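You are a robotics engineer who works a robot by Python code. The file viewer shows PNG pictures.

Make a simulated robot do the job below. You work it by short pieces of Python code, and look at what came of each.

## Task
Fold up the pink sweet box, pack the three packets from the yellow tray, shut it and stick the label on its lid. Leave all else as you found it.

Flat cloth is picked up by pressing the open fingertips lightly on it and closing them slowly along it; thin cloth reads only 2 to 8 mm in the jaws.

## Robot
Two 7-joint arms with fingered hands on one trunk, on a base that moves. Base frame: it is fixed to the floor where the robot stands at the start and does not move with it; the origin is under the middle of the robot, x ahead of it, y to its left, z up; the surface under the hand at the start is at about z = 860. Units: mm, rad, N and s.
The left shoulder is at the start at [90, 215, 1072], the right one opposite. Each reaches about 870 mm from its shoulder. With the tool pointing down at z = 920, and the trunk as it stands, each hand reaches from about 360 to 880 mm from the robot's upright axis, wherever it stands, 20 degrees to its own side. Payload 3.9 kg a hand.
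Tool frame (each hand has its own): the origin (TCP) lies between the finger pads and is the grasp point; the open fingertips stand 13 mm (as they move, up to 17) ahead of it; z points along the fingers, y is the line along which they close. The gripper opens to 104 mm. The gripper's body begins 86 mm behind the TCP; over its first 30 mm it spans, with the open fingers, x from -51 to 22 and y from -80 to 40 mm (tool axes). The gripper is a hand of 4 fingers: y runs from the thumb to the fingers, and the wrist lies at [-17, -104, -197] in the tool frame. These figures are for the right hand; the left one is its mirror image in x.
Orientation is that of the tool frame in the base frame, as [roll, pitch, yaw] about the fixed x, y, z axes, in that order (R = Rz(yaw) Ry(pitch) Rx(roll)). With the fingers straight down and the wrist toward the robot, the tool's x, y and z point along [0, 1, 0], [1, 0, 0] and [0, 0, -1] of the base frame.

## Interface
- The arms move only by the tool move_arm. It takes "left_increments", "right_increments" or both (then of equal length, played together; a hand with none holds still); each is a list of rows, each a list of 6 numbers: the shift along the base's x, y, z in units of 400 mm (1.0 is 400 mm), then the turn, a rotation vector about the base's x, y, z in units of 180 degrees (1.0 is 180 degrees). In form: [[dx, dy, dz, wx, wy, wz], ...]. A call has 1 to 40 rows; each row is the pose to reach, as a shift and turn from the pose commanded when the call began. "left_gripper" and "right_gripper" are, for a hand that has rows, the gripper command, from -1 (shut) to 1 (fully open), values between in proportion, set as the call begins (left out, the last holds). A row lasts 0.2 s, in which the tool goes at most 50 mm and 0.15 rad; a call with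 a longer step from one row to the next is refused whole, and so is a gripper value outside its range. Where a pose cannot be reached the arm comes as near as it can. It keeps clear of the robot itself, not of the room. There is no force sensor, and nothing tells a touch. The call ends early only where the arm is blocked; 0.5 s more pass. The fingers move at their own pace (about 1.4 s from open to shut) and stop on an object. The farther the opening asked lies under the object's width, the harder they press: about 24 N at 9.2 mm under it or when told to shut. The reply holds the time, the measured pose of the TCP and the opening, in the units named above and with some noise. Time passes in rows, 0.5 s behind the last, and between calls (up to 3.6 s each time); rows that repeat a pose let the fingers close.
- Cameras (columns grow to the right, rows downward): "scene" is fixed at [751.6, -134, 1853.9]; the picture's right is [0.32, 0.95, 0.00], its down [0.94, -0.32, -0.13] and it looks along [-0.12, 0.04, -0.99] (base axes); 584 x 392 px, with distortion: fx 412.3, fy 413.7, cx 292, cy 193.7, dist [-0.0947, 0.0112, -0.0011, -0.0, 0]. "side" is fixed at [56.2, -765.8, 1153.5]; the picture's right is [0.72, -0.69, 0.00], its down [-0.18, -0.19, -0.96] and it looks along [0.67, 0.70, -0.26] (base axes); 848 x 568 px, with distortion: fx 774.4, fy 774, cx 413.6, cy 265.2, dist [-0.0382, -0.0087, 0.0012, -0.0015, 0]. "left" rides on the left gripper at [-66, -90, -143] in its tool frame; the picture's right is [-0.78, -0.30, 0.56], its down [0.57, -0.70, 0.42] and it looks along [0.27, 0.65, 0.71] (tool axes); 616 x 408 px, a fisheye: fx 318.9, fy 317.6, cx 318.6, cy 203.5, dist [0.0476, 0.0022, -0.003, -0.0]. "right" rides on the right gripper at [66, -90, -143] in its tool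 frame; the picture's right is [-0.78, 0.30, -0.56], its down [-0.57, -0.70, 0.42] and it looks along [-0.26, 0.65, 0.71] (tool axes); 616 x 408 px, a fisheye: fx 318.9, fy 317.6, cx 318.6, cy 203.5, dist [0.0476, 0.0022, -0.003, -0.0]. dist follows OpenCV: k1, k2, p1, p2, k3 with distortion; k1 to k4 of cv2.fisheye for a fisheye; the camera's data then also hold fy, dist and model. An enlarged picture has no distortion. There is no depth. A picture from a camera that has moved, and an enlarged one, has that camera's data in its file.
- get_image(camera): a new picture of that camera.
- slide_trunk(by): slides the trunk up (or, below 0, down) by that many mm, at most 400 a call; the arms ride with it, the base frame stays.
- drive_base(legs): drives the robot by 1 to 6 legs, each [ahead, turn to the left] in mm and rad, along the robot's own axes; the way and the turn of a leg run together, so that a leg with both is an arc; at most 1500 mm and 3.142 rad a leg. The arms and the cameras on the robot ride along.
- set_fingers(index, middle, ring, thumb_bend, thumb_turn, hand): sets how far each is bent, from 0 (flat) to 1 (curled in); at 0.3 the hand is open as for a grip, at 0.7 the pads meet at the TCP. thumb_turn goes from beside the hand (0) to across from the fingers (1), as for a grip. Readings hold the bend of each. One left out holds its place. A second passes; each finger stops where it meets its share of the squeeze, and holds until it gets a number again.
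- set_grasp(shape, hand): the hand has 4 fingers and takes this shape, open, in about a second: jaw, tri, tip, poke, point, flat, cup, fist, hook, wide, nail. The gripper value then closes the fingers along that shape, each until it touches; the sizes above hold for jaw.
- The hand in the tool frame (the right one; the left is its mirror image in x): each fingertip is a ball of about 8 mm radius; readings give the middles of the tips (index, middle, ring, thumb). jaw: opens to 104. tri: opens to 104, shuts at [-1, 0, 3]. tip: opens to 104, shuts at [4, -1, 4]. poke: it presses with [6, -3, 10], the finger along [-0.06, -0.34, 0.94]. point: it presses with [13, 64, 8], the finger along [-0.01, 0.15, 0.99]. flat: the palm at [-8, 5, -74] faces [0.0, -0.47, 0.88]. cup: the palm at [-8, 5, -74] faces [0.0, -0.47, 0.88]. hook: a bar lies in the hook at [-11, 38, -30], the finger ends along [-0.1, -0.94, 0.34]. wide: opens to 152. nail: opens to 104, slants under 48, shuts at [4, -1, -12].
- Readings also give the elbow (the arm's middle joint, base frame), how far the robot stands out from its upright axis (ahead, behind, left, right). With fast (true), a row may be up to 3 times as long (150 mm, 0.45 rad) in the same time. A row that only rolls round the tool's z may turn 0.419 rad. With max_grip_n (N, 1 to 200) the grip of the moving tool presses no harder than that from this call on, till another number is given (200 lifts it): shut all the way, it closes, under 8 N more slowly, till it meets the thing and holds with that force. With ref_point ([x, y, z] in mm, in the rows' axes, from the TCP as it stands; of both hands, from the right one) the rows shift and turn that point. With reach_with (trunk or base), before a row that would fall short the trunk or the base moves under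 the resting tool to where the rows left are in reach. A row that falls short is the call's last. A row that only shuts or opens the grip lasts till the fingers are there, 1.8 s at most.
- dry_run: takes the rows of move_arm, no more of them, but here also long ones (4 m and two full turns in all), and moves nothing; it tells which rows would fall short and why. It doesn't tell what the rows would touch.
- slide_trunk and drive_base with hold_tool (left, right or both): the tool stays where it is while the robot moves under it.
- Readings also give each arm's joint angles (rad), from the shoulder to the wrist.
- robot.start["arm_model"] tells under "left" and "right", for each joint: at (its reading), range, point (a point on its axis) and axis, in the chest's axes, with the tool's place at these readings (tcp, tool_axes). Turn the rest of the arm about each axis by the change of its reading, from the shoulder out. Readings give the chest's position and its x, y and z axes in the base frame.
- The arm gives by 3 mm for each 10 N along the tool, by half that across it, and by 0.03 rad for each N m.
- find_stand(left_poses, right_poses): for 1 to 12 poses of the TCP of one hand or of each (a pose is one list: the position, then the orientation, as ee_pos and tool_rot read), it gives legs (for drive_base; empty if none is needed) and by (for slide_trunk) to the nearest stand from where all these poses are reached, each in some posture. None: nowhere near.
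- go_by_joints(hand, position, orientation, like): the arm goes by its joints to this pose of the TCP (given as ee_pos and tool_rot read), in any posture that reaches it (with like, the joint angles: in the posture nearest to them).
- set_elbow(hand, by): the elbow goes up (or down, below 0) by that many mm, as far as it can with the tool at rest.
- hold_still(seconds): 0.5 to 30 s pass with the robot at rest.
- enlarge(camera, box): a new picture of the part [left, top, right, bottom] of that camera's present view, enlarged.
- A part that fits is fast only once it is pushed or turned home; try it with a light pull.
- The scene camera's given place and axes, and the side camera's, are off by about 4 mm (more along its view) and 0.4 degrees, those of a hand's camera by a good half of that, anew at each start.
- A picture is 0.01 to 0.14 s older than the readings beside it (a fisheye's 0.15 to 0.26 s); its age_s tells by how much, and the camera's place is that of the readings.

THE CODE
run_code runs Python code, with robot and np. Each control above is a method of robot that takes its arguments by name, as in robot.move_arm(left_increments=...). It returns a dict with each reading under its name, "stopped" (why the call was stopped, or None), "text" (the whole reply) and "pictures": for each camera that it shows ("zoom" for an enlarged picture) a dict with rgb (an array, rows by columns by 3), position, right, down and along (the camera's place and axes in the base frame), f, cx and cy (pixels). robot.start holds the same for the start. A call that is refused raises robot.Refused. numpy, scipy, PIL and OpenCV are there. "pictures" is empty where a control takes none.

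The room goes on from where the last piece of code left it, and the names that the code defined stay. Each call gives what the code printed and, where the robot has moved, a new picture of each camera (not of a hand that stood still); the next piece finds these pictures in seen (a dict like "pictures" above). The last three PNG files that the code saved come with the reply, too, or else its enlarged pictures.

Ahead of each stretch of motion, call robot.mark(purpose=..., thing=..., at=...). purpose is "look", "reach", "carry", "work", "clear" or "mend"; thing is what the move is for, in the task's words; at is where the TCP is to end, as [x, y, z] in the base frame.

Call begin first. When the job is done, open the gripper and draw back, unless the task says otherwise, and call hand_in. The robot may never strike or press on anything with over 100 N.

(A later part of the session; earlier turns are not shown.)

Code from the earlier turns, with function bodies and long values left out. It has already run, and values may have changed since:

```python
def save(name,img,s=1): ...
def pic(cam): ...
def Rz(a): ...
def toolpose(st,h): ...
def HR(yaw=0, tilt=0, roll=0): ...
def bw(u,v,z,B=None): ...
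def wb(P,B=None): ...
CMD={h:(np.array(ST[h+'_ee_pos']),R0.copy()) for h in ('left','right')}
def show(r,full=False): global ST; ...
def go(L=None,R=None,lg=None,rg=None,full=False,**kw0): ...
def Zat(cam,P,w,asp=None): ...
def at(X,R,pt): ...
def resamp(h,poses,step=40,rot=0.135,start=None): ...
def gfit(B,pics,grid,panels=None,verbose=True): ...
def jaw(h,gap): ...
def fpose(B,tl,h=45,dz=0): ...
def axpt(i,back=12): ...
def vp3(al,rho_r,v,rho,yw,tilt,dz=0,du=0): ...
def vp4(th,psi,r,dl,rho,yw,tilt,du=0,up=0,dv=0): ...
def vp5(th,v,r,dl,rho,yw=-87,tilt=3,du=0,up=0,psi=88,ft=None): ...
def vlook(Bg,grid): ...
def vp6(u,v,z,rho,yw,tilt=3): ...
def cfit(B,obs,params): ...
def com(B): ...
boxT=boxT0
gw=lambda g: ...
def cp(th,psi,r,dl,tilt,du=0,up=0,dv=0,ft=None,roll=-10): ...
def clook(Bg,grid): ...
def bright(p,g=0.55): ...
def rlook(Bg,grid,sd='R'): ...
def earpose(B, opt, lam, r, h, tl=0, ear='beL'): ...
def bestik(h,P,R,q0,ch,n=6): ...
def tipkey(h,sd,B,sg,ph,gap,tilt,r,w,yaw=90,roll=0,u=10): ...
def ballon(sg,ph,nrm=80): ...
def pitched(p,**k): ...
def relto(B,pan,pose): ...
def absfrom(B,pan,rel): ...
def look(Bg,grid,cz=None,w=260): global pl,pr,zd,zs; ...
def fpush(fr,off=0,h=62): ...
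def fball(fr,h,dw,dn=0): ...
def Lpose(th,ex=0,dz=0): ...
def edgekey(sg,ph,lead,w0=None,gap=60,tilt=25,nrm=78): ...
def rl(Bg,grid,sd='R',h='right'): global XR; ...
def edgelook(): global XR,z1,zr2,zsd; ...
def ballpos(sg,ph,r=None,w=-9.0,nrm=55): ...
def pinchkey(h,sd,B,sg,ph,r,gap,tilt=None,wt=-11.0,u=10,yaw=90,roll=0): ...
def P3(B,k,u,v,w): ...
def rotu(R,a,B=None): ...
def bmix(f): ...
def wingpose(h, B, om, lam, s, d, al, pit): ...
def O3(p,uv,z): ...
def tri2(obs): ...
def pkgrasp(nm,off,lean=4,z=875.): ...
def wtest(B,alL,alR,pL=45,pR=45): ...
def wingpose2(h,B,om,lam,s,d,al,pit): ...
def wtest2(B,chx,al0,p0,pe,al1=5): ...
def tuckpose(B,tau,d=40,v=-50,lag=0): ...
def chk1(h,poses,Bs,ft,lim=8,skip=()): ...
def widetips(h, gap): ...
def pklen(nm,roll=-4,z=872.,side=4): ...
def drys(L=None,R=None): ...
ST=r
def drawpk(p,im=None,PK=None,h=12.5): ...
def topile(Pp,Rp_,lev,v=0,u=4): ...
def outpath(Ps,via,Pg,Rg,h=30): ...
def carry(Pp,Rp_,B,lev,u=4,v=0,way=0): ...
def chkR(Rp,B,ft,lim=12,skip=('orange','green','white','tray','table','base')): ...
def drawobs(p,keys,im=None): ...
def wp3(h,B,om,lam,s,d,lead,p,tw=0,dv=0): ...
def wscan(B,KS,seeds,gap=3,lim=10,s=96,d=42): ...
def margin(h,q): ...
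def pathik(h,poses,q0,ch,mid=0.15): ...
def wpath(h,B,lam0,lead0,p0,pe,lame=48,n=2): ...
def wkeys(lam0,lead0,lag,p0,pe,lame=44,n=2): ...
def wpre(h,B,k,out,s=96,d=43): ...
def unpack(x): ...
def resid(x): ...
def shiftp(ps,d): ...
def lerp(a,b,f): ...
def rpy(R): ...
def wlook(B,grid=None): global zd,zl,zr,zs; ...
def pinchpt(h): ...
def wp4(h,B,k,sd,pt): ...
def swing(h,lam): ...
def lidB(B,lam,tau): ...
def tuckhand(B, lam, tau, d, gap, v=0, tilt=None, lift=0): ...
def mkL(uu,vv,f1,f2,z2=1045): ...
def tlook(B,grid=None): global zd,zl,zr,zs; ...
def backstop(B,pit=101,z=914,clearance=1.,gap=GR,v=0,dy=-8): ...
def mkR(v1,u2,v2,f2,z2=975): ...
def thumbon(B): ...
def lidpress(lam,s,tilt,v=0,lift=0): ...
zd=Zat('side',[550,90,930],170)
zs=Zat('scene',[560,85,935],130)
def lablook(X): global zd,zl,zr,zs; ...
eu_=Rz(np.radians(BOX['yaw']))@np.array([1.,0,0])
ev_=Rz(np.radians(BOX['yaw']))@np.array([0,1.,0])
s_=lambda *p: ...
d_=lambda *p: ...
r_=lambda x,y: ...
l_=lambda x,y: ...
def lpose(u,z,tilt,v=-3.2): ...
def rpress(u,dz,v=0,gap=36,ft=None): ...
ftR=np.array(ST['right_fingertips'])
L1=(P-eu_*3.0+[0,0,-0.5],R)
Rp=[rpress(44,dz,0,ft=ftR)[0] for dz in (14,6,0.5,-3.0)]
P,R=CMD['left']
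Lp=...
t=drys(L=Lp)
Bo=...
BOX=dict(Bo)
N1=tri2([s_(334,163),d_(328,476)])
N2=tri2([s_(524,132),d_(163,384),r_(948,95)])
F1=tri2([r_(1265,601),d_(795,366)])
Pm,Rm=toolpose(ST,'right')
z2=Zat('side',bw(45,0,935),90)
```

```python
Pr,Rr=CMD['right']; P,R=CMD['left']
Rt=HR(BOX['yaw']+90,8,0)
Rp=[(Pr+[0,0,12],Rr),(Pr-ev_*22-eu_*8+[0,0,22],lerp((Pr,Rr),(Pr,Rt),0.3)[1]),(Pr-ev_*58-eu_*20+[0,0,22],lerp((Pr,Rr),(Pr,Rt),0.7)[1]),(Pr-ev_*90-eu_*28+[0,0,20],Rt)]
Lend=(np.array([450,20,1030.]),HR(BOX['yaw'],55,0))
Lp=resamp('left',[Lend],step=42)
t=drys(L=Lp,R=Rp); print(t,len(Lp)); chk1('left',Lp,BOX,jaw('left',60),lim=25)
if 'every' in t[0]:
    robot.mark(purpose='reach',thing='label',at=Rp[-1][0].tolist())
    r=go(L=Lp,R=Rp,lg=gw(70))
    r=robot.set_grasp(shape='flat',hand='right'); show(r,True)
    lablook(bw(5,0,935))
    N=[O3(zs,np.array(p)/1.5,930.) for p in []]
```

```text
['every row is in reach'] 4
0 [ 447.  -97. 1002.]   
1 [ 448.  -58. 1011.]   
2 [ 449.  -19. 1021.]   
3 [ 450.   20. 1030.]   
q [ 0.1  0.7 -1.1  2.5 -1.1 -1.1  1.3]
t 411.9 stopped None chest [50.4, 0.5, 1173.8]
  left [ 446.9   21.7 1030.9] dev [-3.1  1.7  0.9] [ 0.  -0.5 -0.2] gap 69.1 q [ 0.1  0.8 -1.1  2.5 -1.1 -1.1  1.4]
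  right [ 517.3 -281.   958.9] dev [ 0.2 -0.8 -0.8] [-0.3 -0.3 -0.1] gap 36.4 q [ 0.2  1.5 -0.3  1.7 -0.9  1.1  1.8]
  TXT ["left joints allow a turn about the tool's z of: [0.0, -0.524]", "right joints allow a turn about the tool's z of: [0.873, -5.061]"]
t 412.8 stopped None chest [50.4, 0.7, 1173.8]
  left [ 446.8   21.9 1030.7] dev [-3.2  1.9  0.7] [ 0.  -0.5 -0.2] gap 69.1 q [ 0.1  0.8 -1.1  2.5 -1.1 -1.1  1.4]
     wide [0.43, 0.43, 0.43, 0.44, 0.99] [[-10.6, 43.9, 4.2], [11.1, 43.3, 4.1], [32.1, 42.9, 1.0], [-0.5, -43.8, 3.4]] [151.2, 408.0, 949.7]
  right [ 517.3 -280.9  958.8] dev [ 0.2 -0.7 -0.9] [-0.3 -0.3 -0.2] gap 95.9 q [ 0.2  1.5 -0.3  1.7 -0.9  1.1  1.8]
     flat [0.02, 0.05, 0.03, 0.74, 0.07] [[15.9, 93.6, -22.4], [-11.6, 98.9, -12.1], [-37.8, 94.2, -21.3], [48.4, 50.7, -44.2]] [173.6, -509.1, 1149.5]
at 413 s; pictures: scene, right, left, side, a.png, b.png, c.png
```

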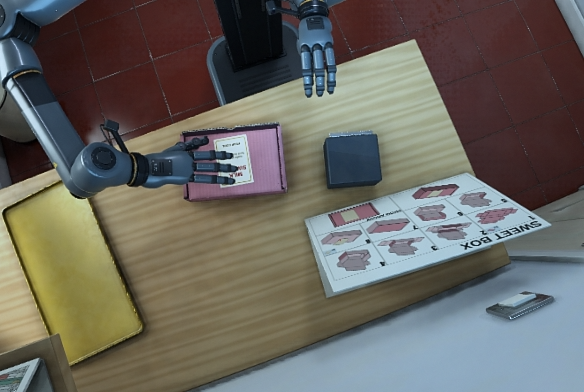

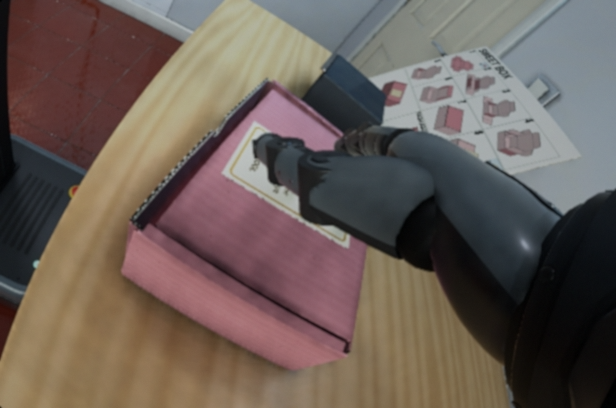

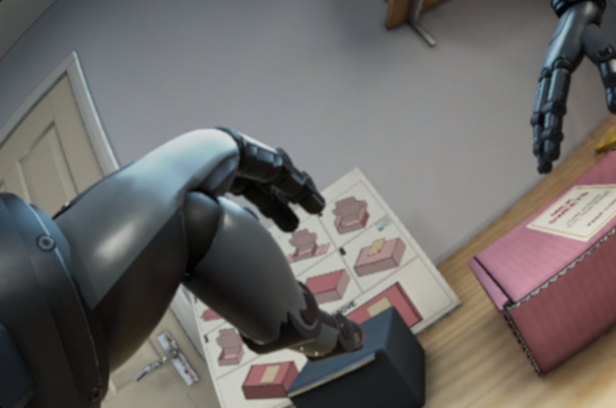

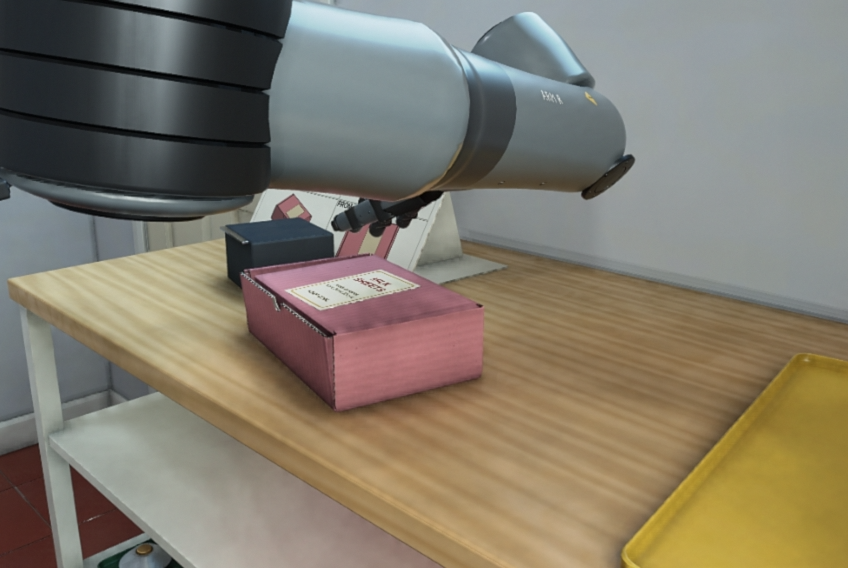

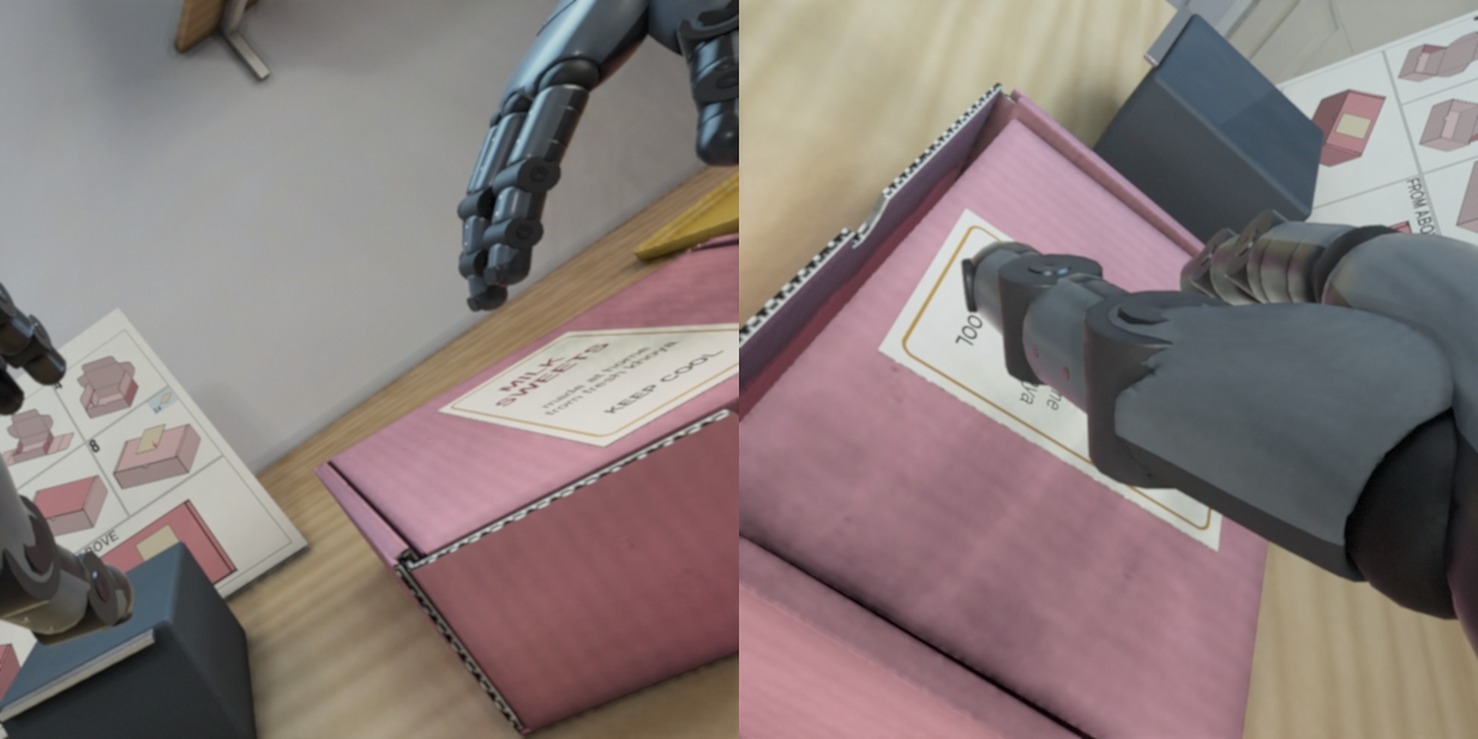

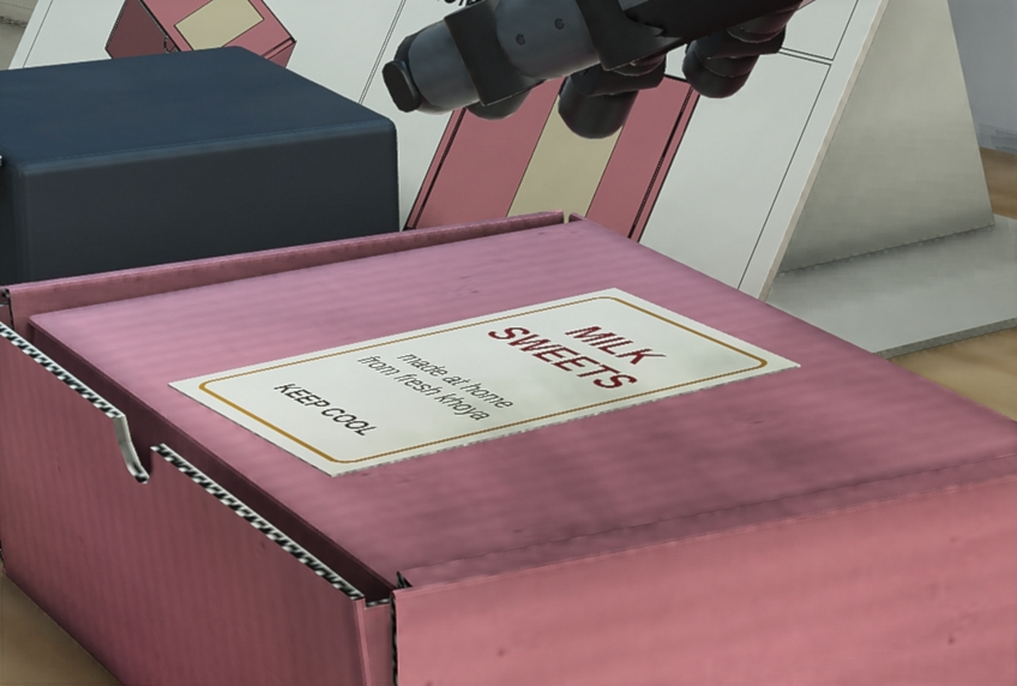

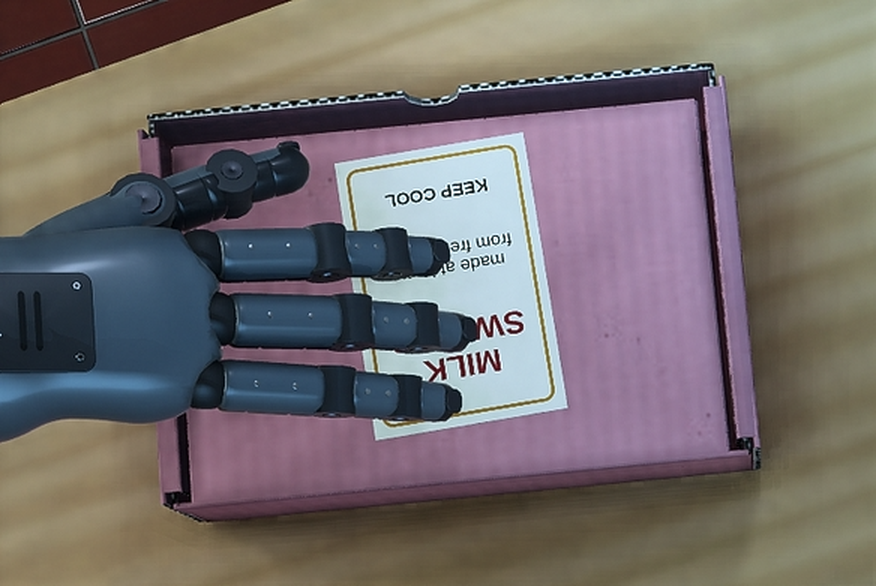

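```python
Cs=np.array([O3(zs,np.array(p)/1.5,z) for p,z in [((334,163),928.5),((524,132),928.5),((567,407),931.5),((375,439),931.5)]]); Cl=np.array([wb(c) for c in Cs]); print(Cl.round(1),Cl.mean(0))
r=robot.set_fingers(index=0.085,ring=0.085,hand='right'); show(r,True)
ftR=np.array(ST['right_fingertips'])
for ti in (12,16,20):
    R=HR(BOX['yaw']+90,ti,0); print(ti,((ftR@R.T)@Rz(np.radians(BOX['yaw']))).round(1).tolist())
```

```text
[[-54.9 -40.5 928.5]
 [-60.4  36.  928.5]
 [ 52.9  43.9 931.5]
 [ 58.3 -32.1 931.5]] [ -1.    1.8 930. ]
t 414.2 stopped None chest [50.3, 0.6, 1173.8]
  left [ 446.8   21.8 1030.7] dev [-3.2  1.8  0.7] [ 0.  -0.5 -0.2] gap 69.1 q [ 0.1  0.8 -1.1  2.5 -1.1 -1.1  1.4]
     wide [0.43, 0.43, 0.43, 0.44, 0.99] [[-10.6, 43.9, 4.2], [11.1, 43.3, 4.1], [32.1, 42.9, 1.0], [-0.5, -43.8, 3.4]] [151.2, 408.0, 949.7]
  right [ 517.3 -280.9  958.7] dev [ 0.2 -0.7 -1. ] [-0.3 -0.3 -0.2] gap 36.8 q [ 0.2  1.5 -0.3  1.7 -0.9  1.1  1.8]
     fingers [0.05, 0.0, 0.08, 0.33, 0.01] [[16.0, 88.9, -15.8], [-12.3, 104.8, -19.4], [-38.0, 87.8, -14.5], [41.9, 55.2, -45.8]] [173.6, -509.1, 1149.5]
12 [[-16.0, 83.7, 33.9], [12.3, 98.5, 40.8], [38.0, 82.9, 32.4], [-41.9, 44.5, 56.3]]
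16 [[-16.0, 81.1, 39.7], [12.3, 95.4, 47.5], [38.0, 80.4, 38.1], [-41.9, 40.4, 59.2]]
20 [[-16.0, 78.1, 45.3], [12.3, 91.8, 54.1], [38.0, 77.5, 43.7], [-41.9, 36.2, 61.9]]
at 414 s; pictures: scene, right, side
```

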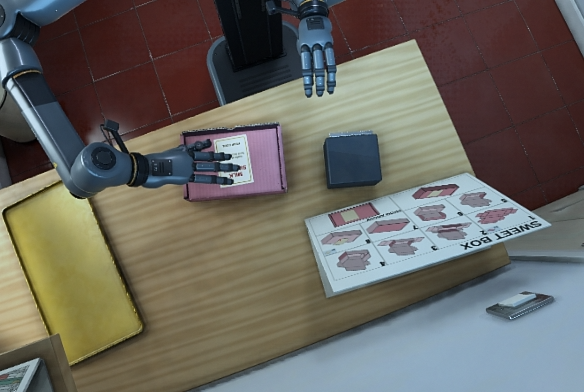

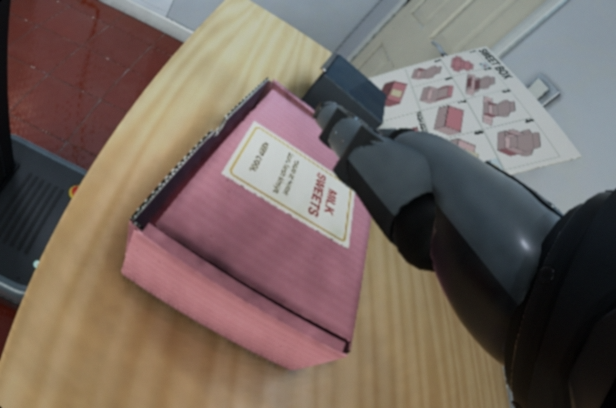

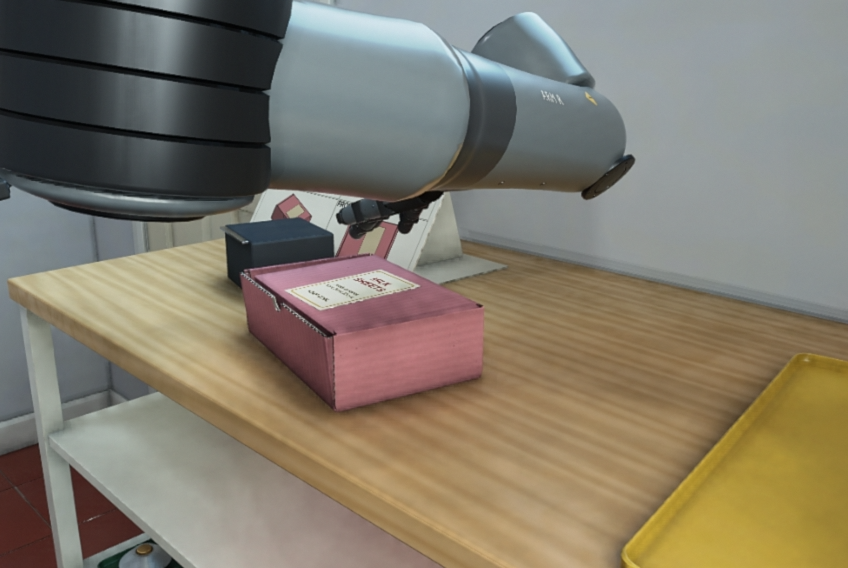

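```python
fmid=(ftR[0]+ftR[2])/2
Rl,tl=boxT(BOX)['lid']
def lidz(u): return 930.2+ (u+1)*0.022
def padpress(u,v,dz,dyaw=0):
    R=HR(BOX['yaw']+90+dyaw,15,-2.7)
    return at(bw(u,v,lidz(u)+0.5+7.7+dz),R,fmid)
p=padpress(-1,1,0); print([wb(x).round(1) for x in p[0]+ftR@p[1].T])
Rp=[lerp(CMD['right'],padpress(-1,2,10,4),0.6),padpress(-1,2,8,4),padpress(-1,2,0,4),padpress(-1,2,-2,4),padpress(2,1,-2,2),padpress(5.5,0.5,-2,0),padpress(5.5,0.5,-6,0),padpress(5.5,0.5,-6,0)]
t=drys(R=Rp); print(t)
if 'every' in t[0]:
    robot.mark(purpose='work',thing='label',at=Rp[-1][0].tolist())
    r=go(R=Rp,full=True)
    lablook(bw(5,0,935))
```

```text
[array([-28. ,   1.7, 937.9]), array([  0.1,  15.8, 946.8]), array([ 26. ,   0.3, 938.9]), array([-55.3, -38.3, 957. ])]
['every row is in reach']
t 416.3 stopped None chest [48.3, 0.2, 1171.3]
  left [ 446.5   21.9 1030.6] dev [-3.5  1.9  0.6] [ 0.  -0.5 -0.2] gap 69.1 q [ 0.1  0.8 -1.1  2.5 -1.1 -1.1  1.3]
     wide [0.43, 0.43, 0.43, 0.44, 0.99] [[-10.6, 43.9, 4.2], [11.1, 43.3, 4.1], [32.1, 42.9, 1.0], [-0.5, -43.8, 3.4]] [151.1, 405.9, 949.2]
  right [ 498.1 -265.3  895.7] dev [-0.   0.6  1.1] [0.3 0.1 0.2] gap 36.9 q [-0.   1.4 -0.3  1.8 -0.9  1.   1.6]
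     fingers [0.03, 0.0, 0.08, 0.33, 0.01] [[16.2, 92.2, -20.2], [-12.3, 104.8, -19.4], [-37.6, 88.9, -16.2], [41.9, 55.2, -45.8]] [144.5, -505.5, 1104.1]
  TXT ["right joints allow a turn about the tool's z of: [3.142, -5.061]"]
at 416 s; pictures: scene, right, side, a.png, b.png, c.png
```

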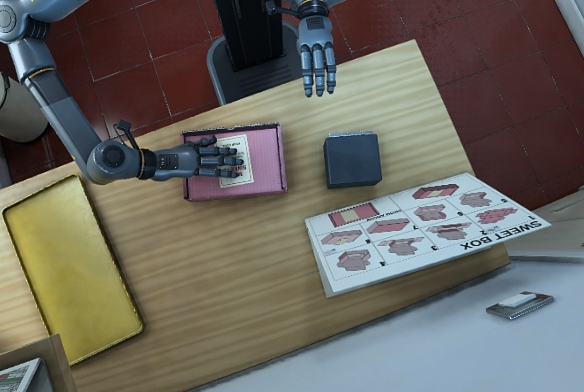

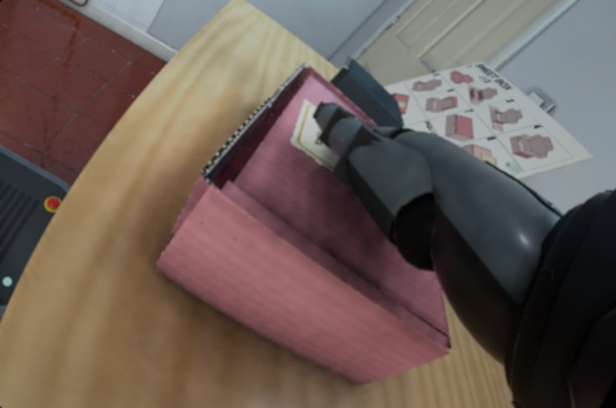

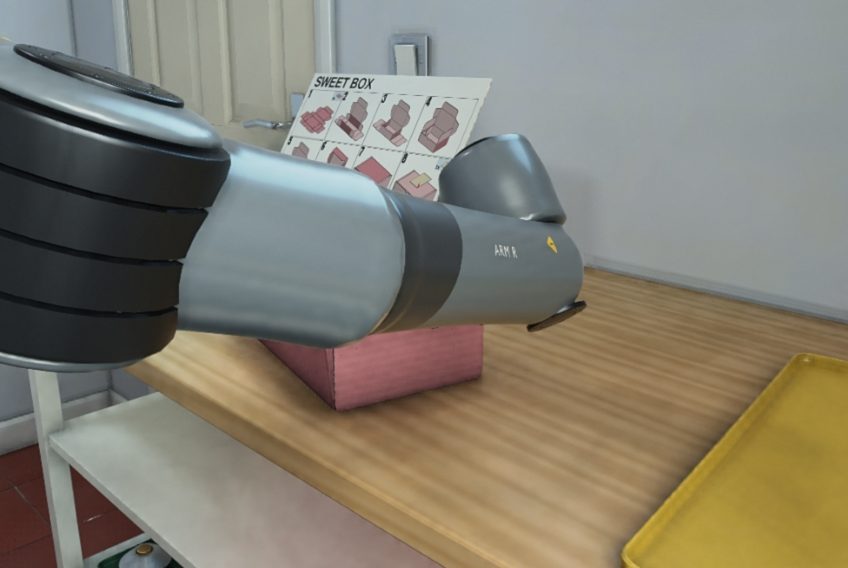

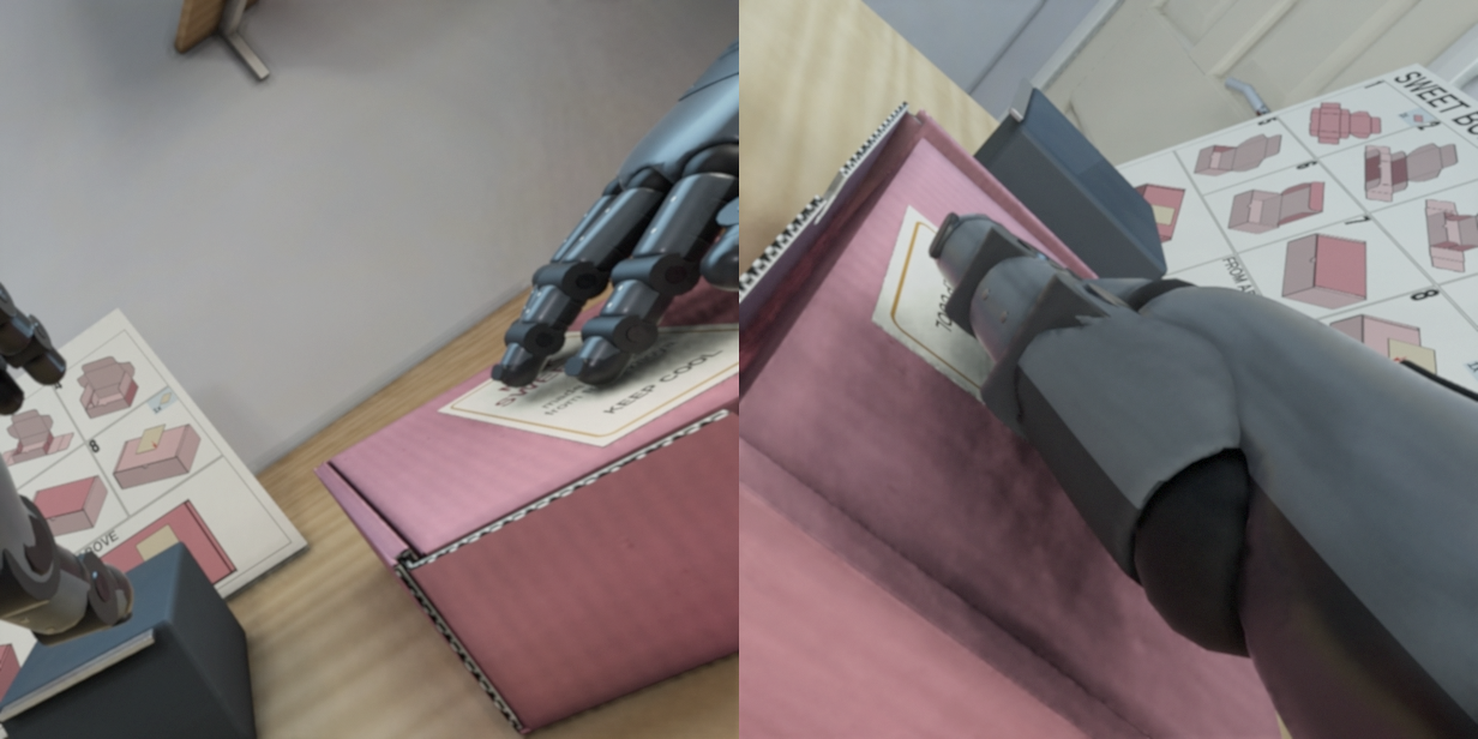

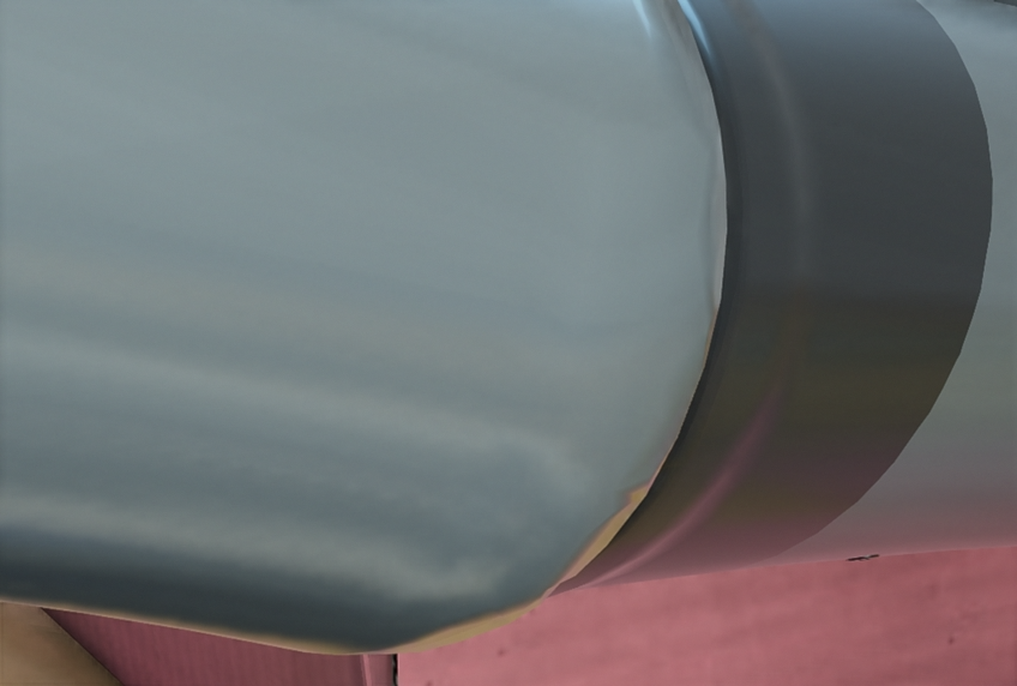

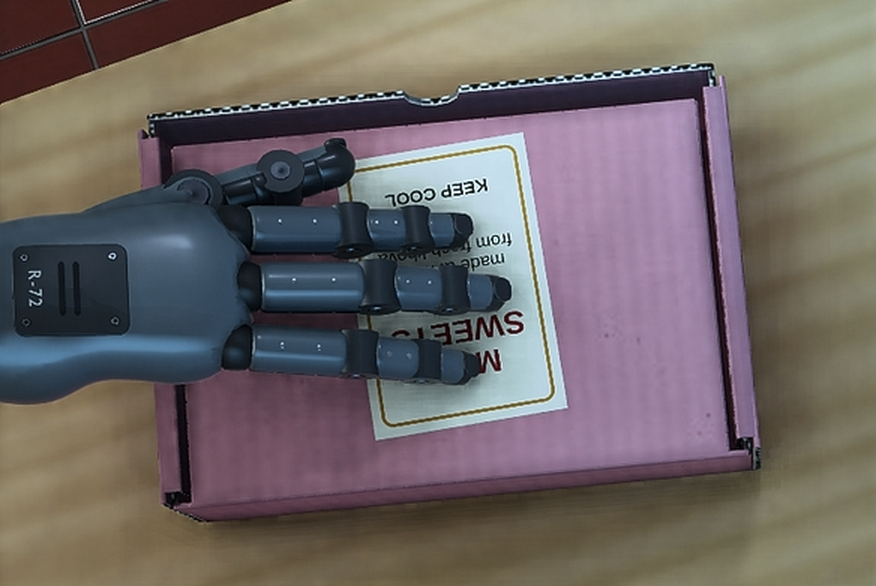

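```python
import inspect
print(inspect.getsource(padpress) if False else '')
print(CMD['right'] if 'right' in CMD else CMD)
try:
    print(padpress(5.5,0.5,-6,0))
    print(padpress(21,-20,-9,0))
except Exception as e: print(e)
print(ST.keys() if isinstance(ST,dict) else type(ST))
lablook(bw(5,0,935))
```

```text
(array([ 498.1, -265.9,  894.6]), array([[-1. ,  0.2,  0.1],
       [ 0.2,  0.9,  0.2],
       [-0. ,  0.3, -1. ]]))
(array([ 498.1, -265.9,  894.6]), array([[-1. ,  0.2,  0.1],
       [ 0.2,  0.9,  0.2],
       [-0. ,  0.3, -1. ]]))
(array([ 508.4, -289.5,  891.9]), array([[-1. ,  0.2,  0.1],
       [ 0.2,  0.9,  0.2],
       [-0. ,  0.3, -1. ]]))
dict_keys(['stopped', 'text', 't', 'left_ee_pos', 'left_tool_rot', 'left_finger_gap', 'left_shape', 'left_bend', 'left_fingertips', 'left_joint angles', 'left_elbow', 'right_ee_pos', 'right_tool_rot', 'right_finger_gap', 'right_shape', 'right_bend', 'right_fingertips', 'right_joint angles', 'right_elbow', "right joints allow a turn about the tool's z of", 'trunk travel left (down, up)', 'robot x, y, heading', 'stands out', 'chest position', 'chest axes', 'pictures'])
at 416 s; pictures: a.png, b.png, c.png
```

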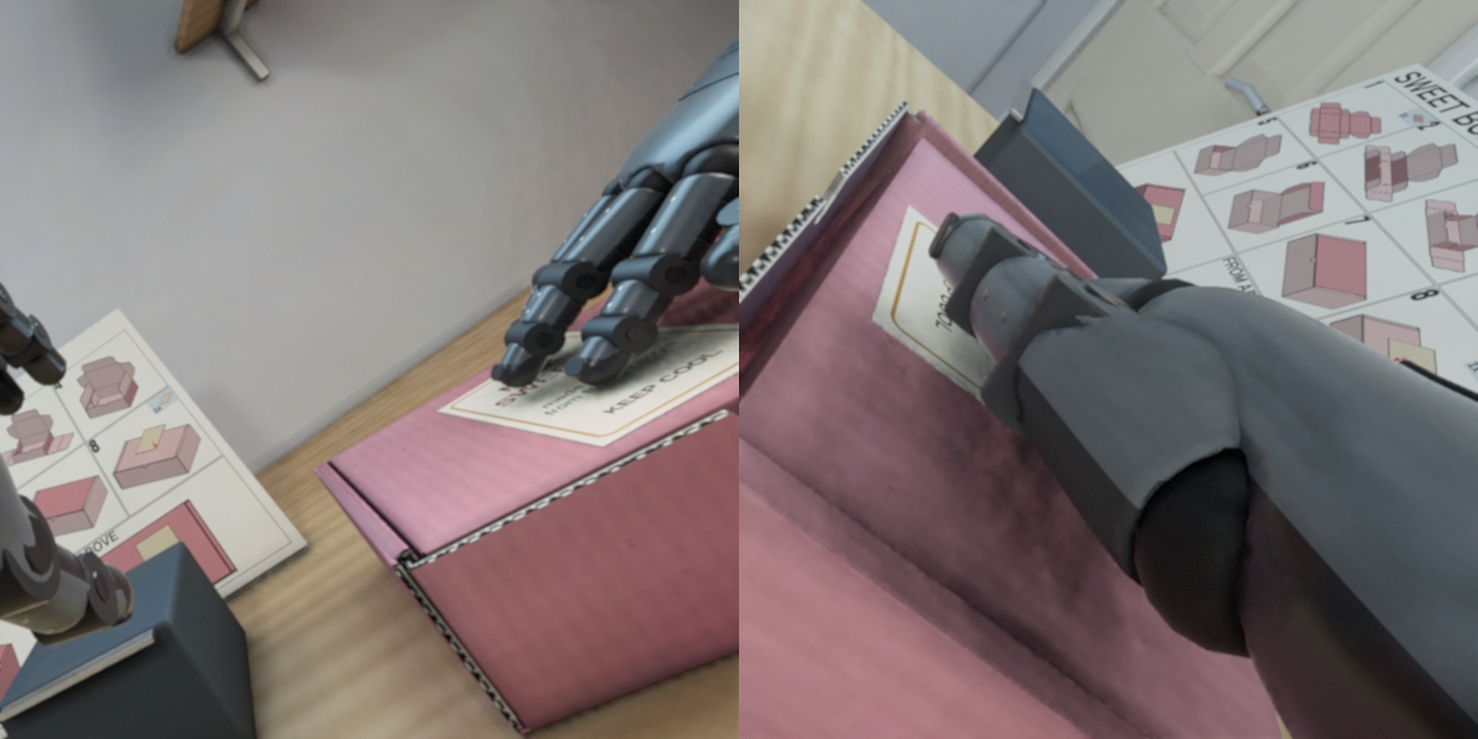

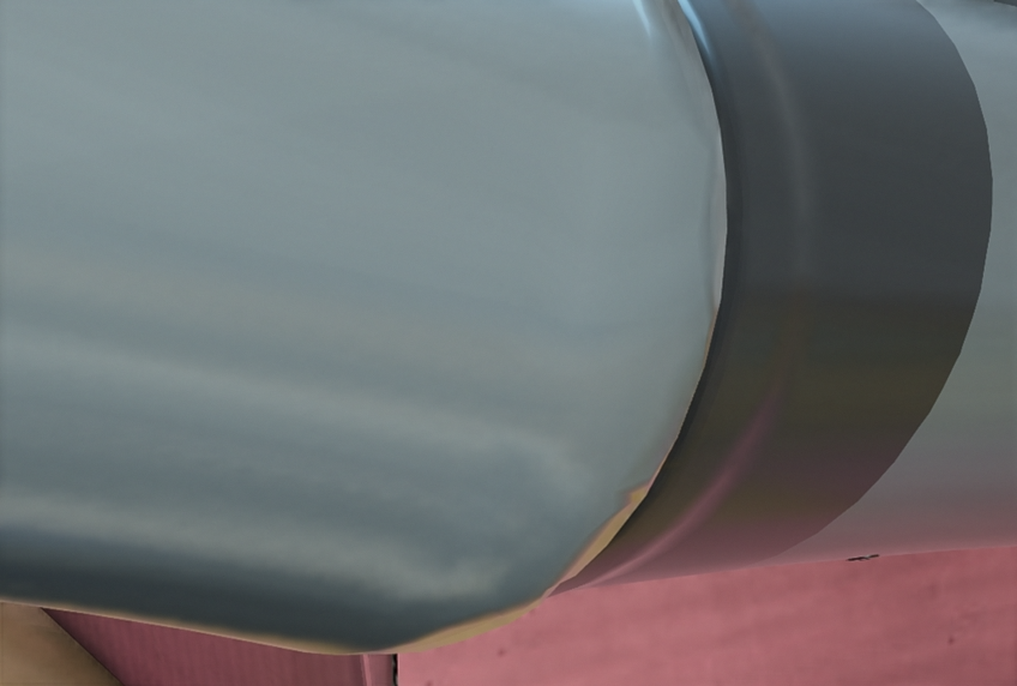

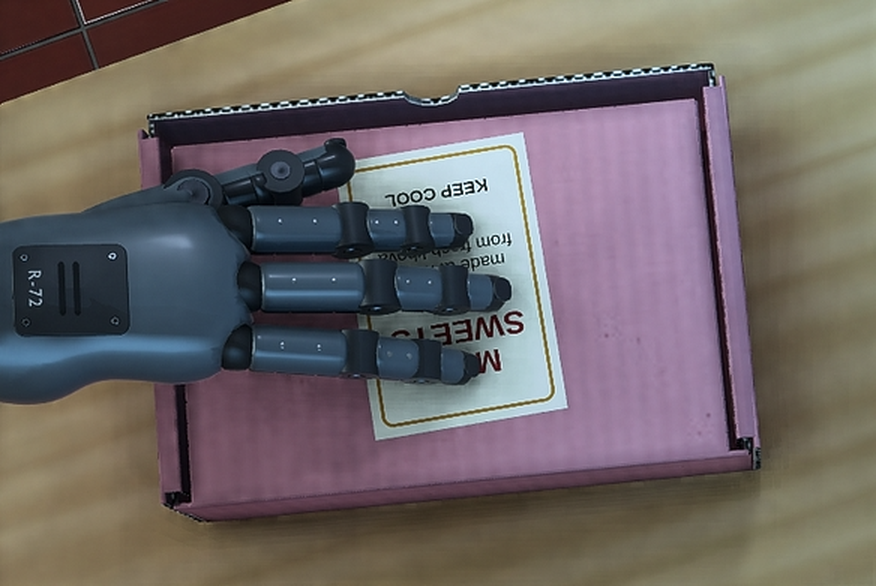

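```python
from scipy.spatial.transform import Rotation as Rot
print(ST['text'])
p=np.array(ST['right_ee_pos']); Rm=Rot.from_euler('xyz',ST['right_tool_rot']).as_matrix()
print(ST['right_fingertips'])
ft=ST['right_fingertips']
try:
    for k,t in (ft.items() if isinstance(ft,dict) else enumerate(ft)):
        w=p+Rm@np.array(t); print(k,w.round(1), np.round(wb(w),1))
except Exception as e: print(e)
seq=[padpress(5.5,0.5,-10),padpress(5.5,0.5,5),padpress(-20,-20,5),padpress(-20,-20,-10),padpress(-20,-20,5),padpress(20,-18,5),padpress(20,-18,-10),padpress(20,-18,5),padpress(18,20,5),padpress(18,20,-10),padpress(18,20,5),padpress(-22,18,5),padpress(-22,18,-10),padpress(-22,18,5)]
print(drys(R=seq))
```

```text
t: 416.3
left_ee_pos: [446.5, 21.9, 1030.6]
left_tool_rot: [2.173, -0.003, 1.331]
left_finger_gap: 69.1
left_shape: wide
left_bend: [0.43, 0.43, 0.43, 0.44, 0.99]
left_fingertips: [[-10.6, 43.9, 4.2], [11.1, 43.3, 4.1], [32.1, 42.9, 1.0], [-0.5, -43.8, 3.4]]
left_joint angles: [0.068, 0.777, -1.14, 2.517, -1.141, -1.114, 1.342]
left_elbow: [151.1, 405.9, 949.2]
right_ee_pos: [498.1, -265.3, 895.7]
right_tool_rot: [2.874, 0.043, 2.895]
right_finger_gap: 36.9
right_shape: fingers
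right_bend: [0.03, 0.0, 0.08, 0.33, 0.01]
right_fingertips: [[16.2, 92.2, -20.2], [-12.3, 104.8, -19.4], [-37.6, 88.9, -16.2], [41.9, 55.2, -45.8]]
right_joint angles: [-0.031, 1.374, -0.283, 1.766, -0.883, 0.998, 1.625]
right_elbow: [144.5, -505.5, 1104.1]
right joints allow a turn about the tool's z of: [3.142, -5.061]
trunk travel left (down, up): [-627.0, 313.0]
robot x, y, heading: [50.5, 3.0, 0.002]
stands out: [514.0, 235.0, 479.0, 570.0]
chest position: [48.3, 0.2, 1171.3]
chest axes: [[1.0, -0.0005, 0.0], [0.0005, 1.0, -0.0001], [0.0, 0.0001, 1.0]]
[[16.2, 92.2, -20.2], [-12.3, 104.8, -19.4], [-37.6, 88.9, -16.2], [41.9, 55.2, -45.8]]
0 [ 501.  -179.8  938.8] [-22.2   3.5 938.8]
1 [ 531.5 -174.8  942.6] [  6.3  15.6 942.6]
2 [ 552.8 -195.1  936.4] [ 31.7   0.9 936.4]
3 [ 465.1 -214.6  952.6] [-48.9 -38.7 952.6]
['every row is in reach']
at 416 s; pictures: scene, side
```

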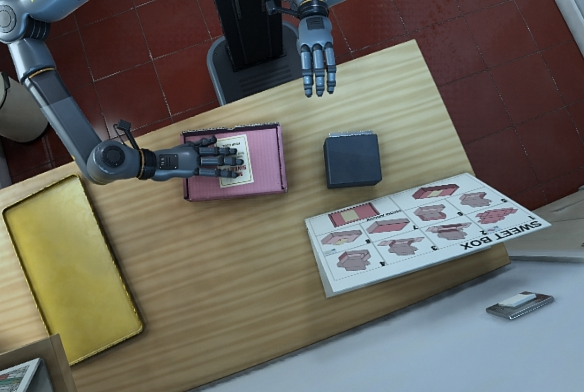

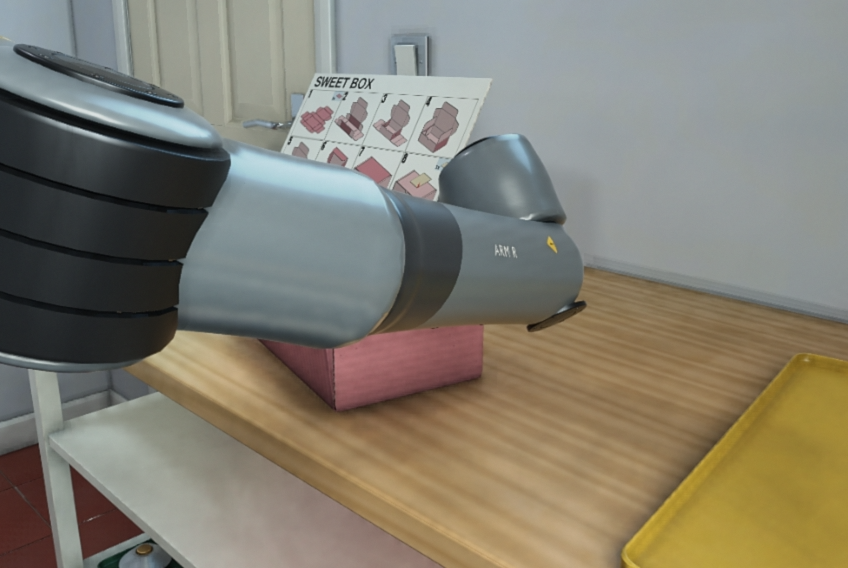

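```python
from PIL import Image
z=robot.enlarge(camera='scene',box=[310,190,400,250])['pictures']['zoom']['rgb']
Image.fromarray(z).rotate(180).save('a.png')
z=robot.enlarge(camera='side',box=[370,140,470,210])['pictures']['zoom']['rgb']
Image.fromarray(z).save('b.png')
```

```text
at 416 s; pictures: a.png, b.png
```

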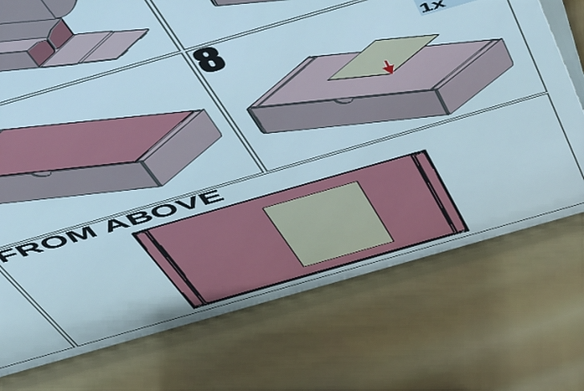

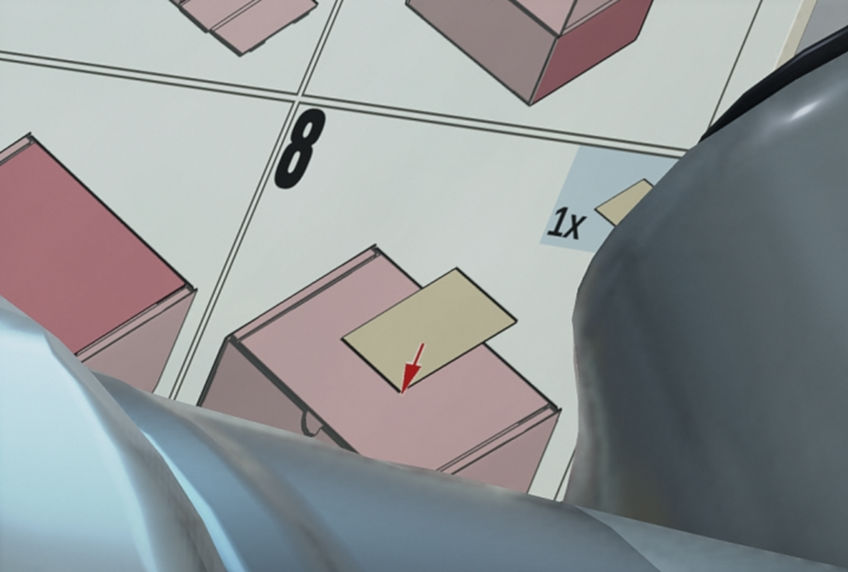

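```python
robot.mark(purpose='work',thing='label',at=[float(x) for x in padpress(5.5,0.5,-11)[0]])
r=go(R=[padpress(5.5,0.5,-8.5),padpress(5.5,0.5,-11)])
def tipsw():
    p=np.array(ST['right_ee_pos']); Rm=Rot.from_euler('xyz',ST['right_tool_rot']).as_matrix()
    for k,t in enumerate(ST['right_fingertips']):
        w=p+Rm@np.array(t); print(k,np.round(wb(w),1))
    print('dev',(p-CMD['right'][0]).round(1), 'rot',Rot.from_matrix(Rm@CMD['right'][1].T).as_rotvec().round(4),'bend',ST['right_bend'])
tipsw()
lablook(bw(5,0,935))
```

```text
t 417.2 stopped None chest [48.7, 0.1, 1170.6]
  left [ 445.3   22.2 1031. ] dev [-4.7  2.2  1. ] [-0.  -0.7 -0.3] gap 69.1 q [ 0.1  0.8 -1.1  2.5 -1.1 -1.1  1.3]
  right [ 499.4 -264.8  894.2] dev [1.3 1.1 4.6] [ 1.1 -0.5  0. ] gap 36.6 q [-0.   1.4 -0.3  1.8 -0.9  1.   1.6]
  TXT ["right joints allow a turn about the tool's z of: [1.047, -5.061]"]
0 [-21.1   1.6 933.9]
1 [  7.3  15.7 942.6]
2 [ 32.8   1.  936.3]
3 [-48.  -38.6 951.5]
dev [1.3 1.1 4.6] rot [ 0. -0.  0.] bend [0.05, 0.0, 0.07, 0.33, 0.01]
at 417 s; pictures: scene, side, a.png, b.png, c.png
```

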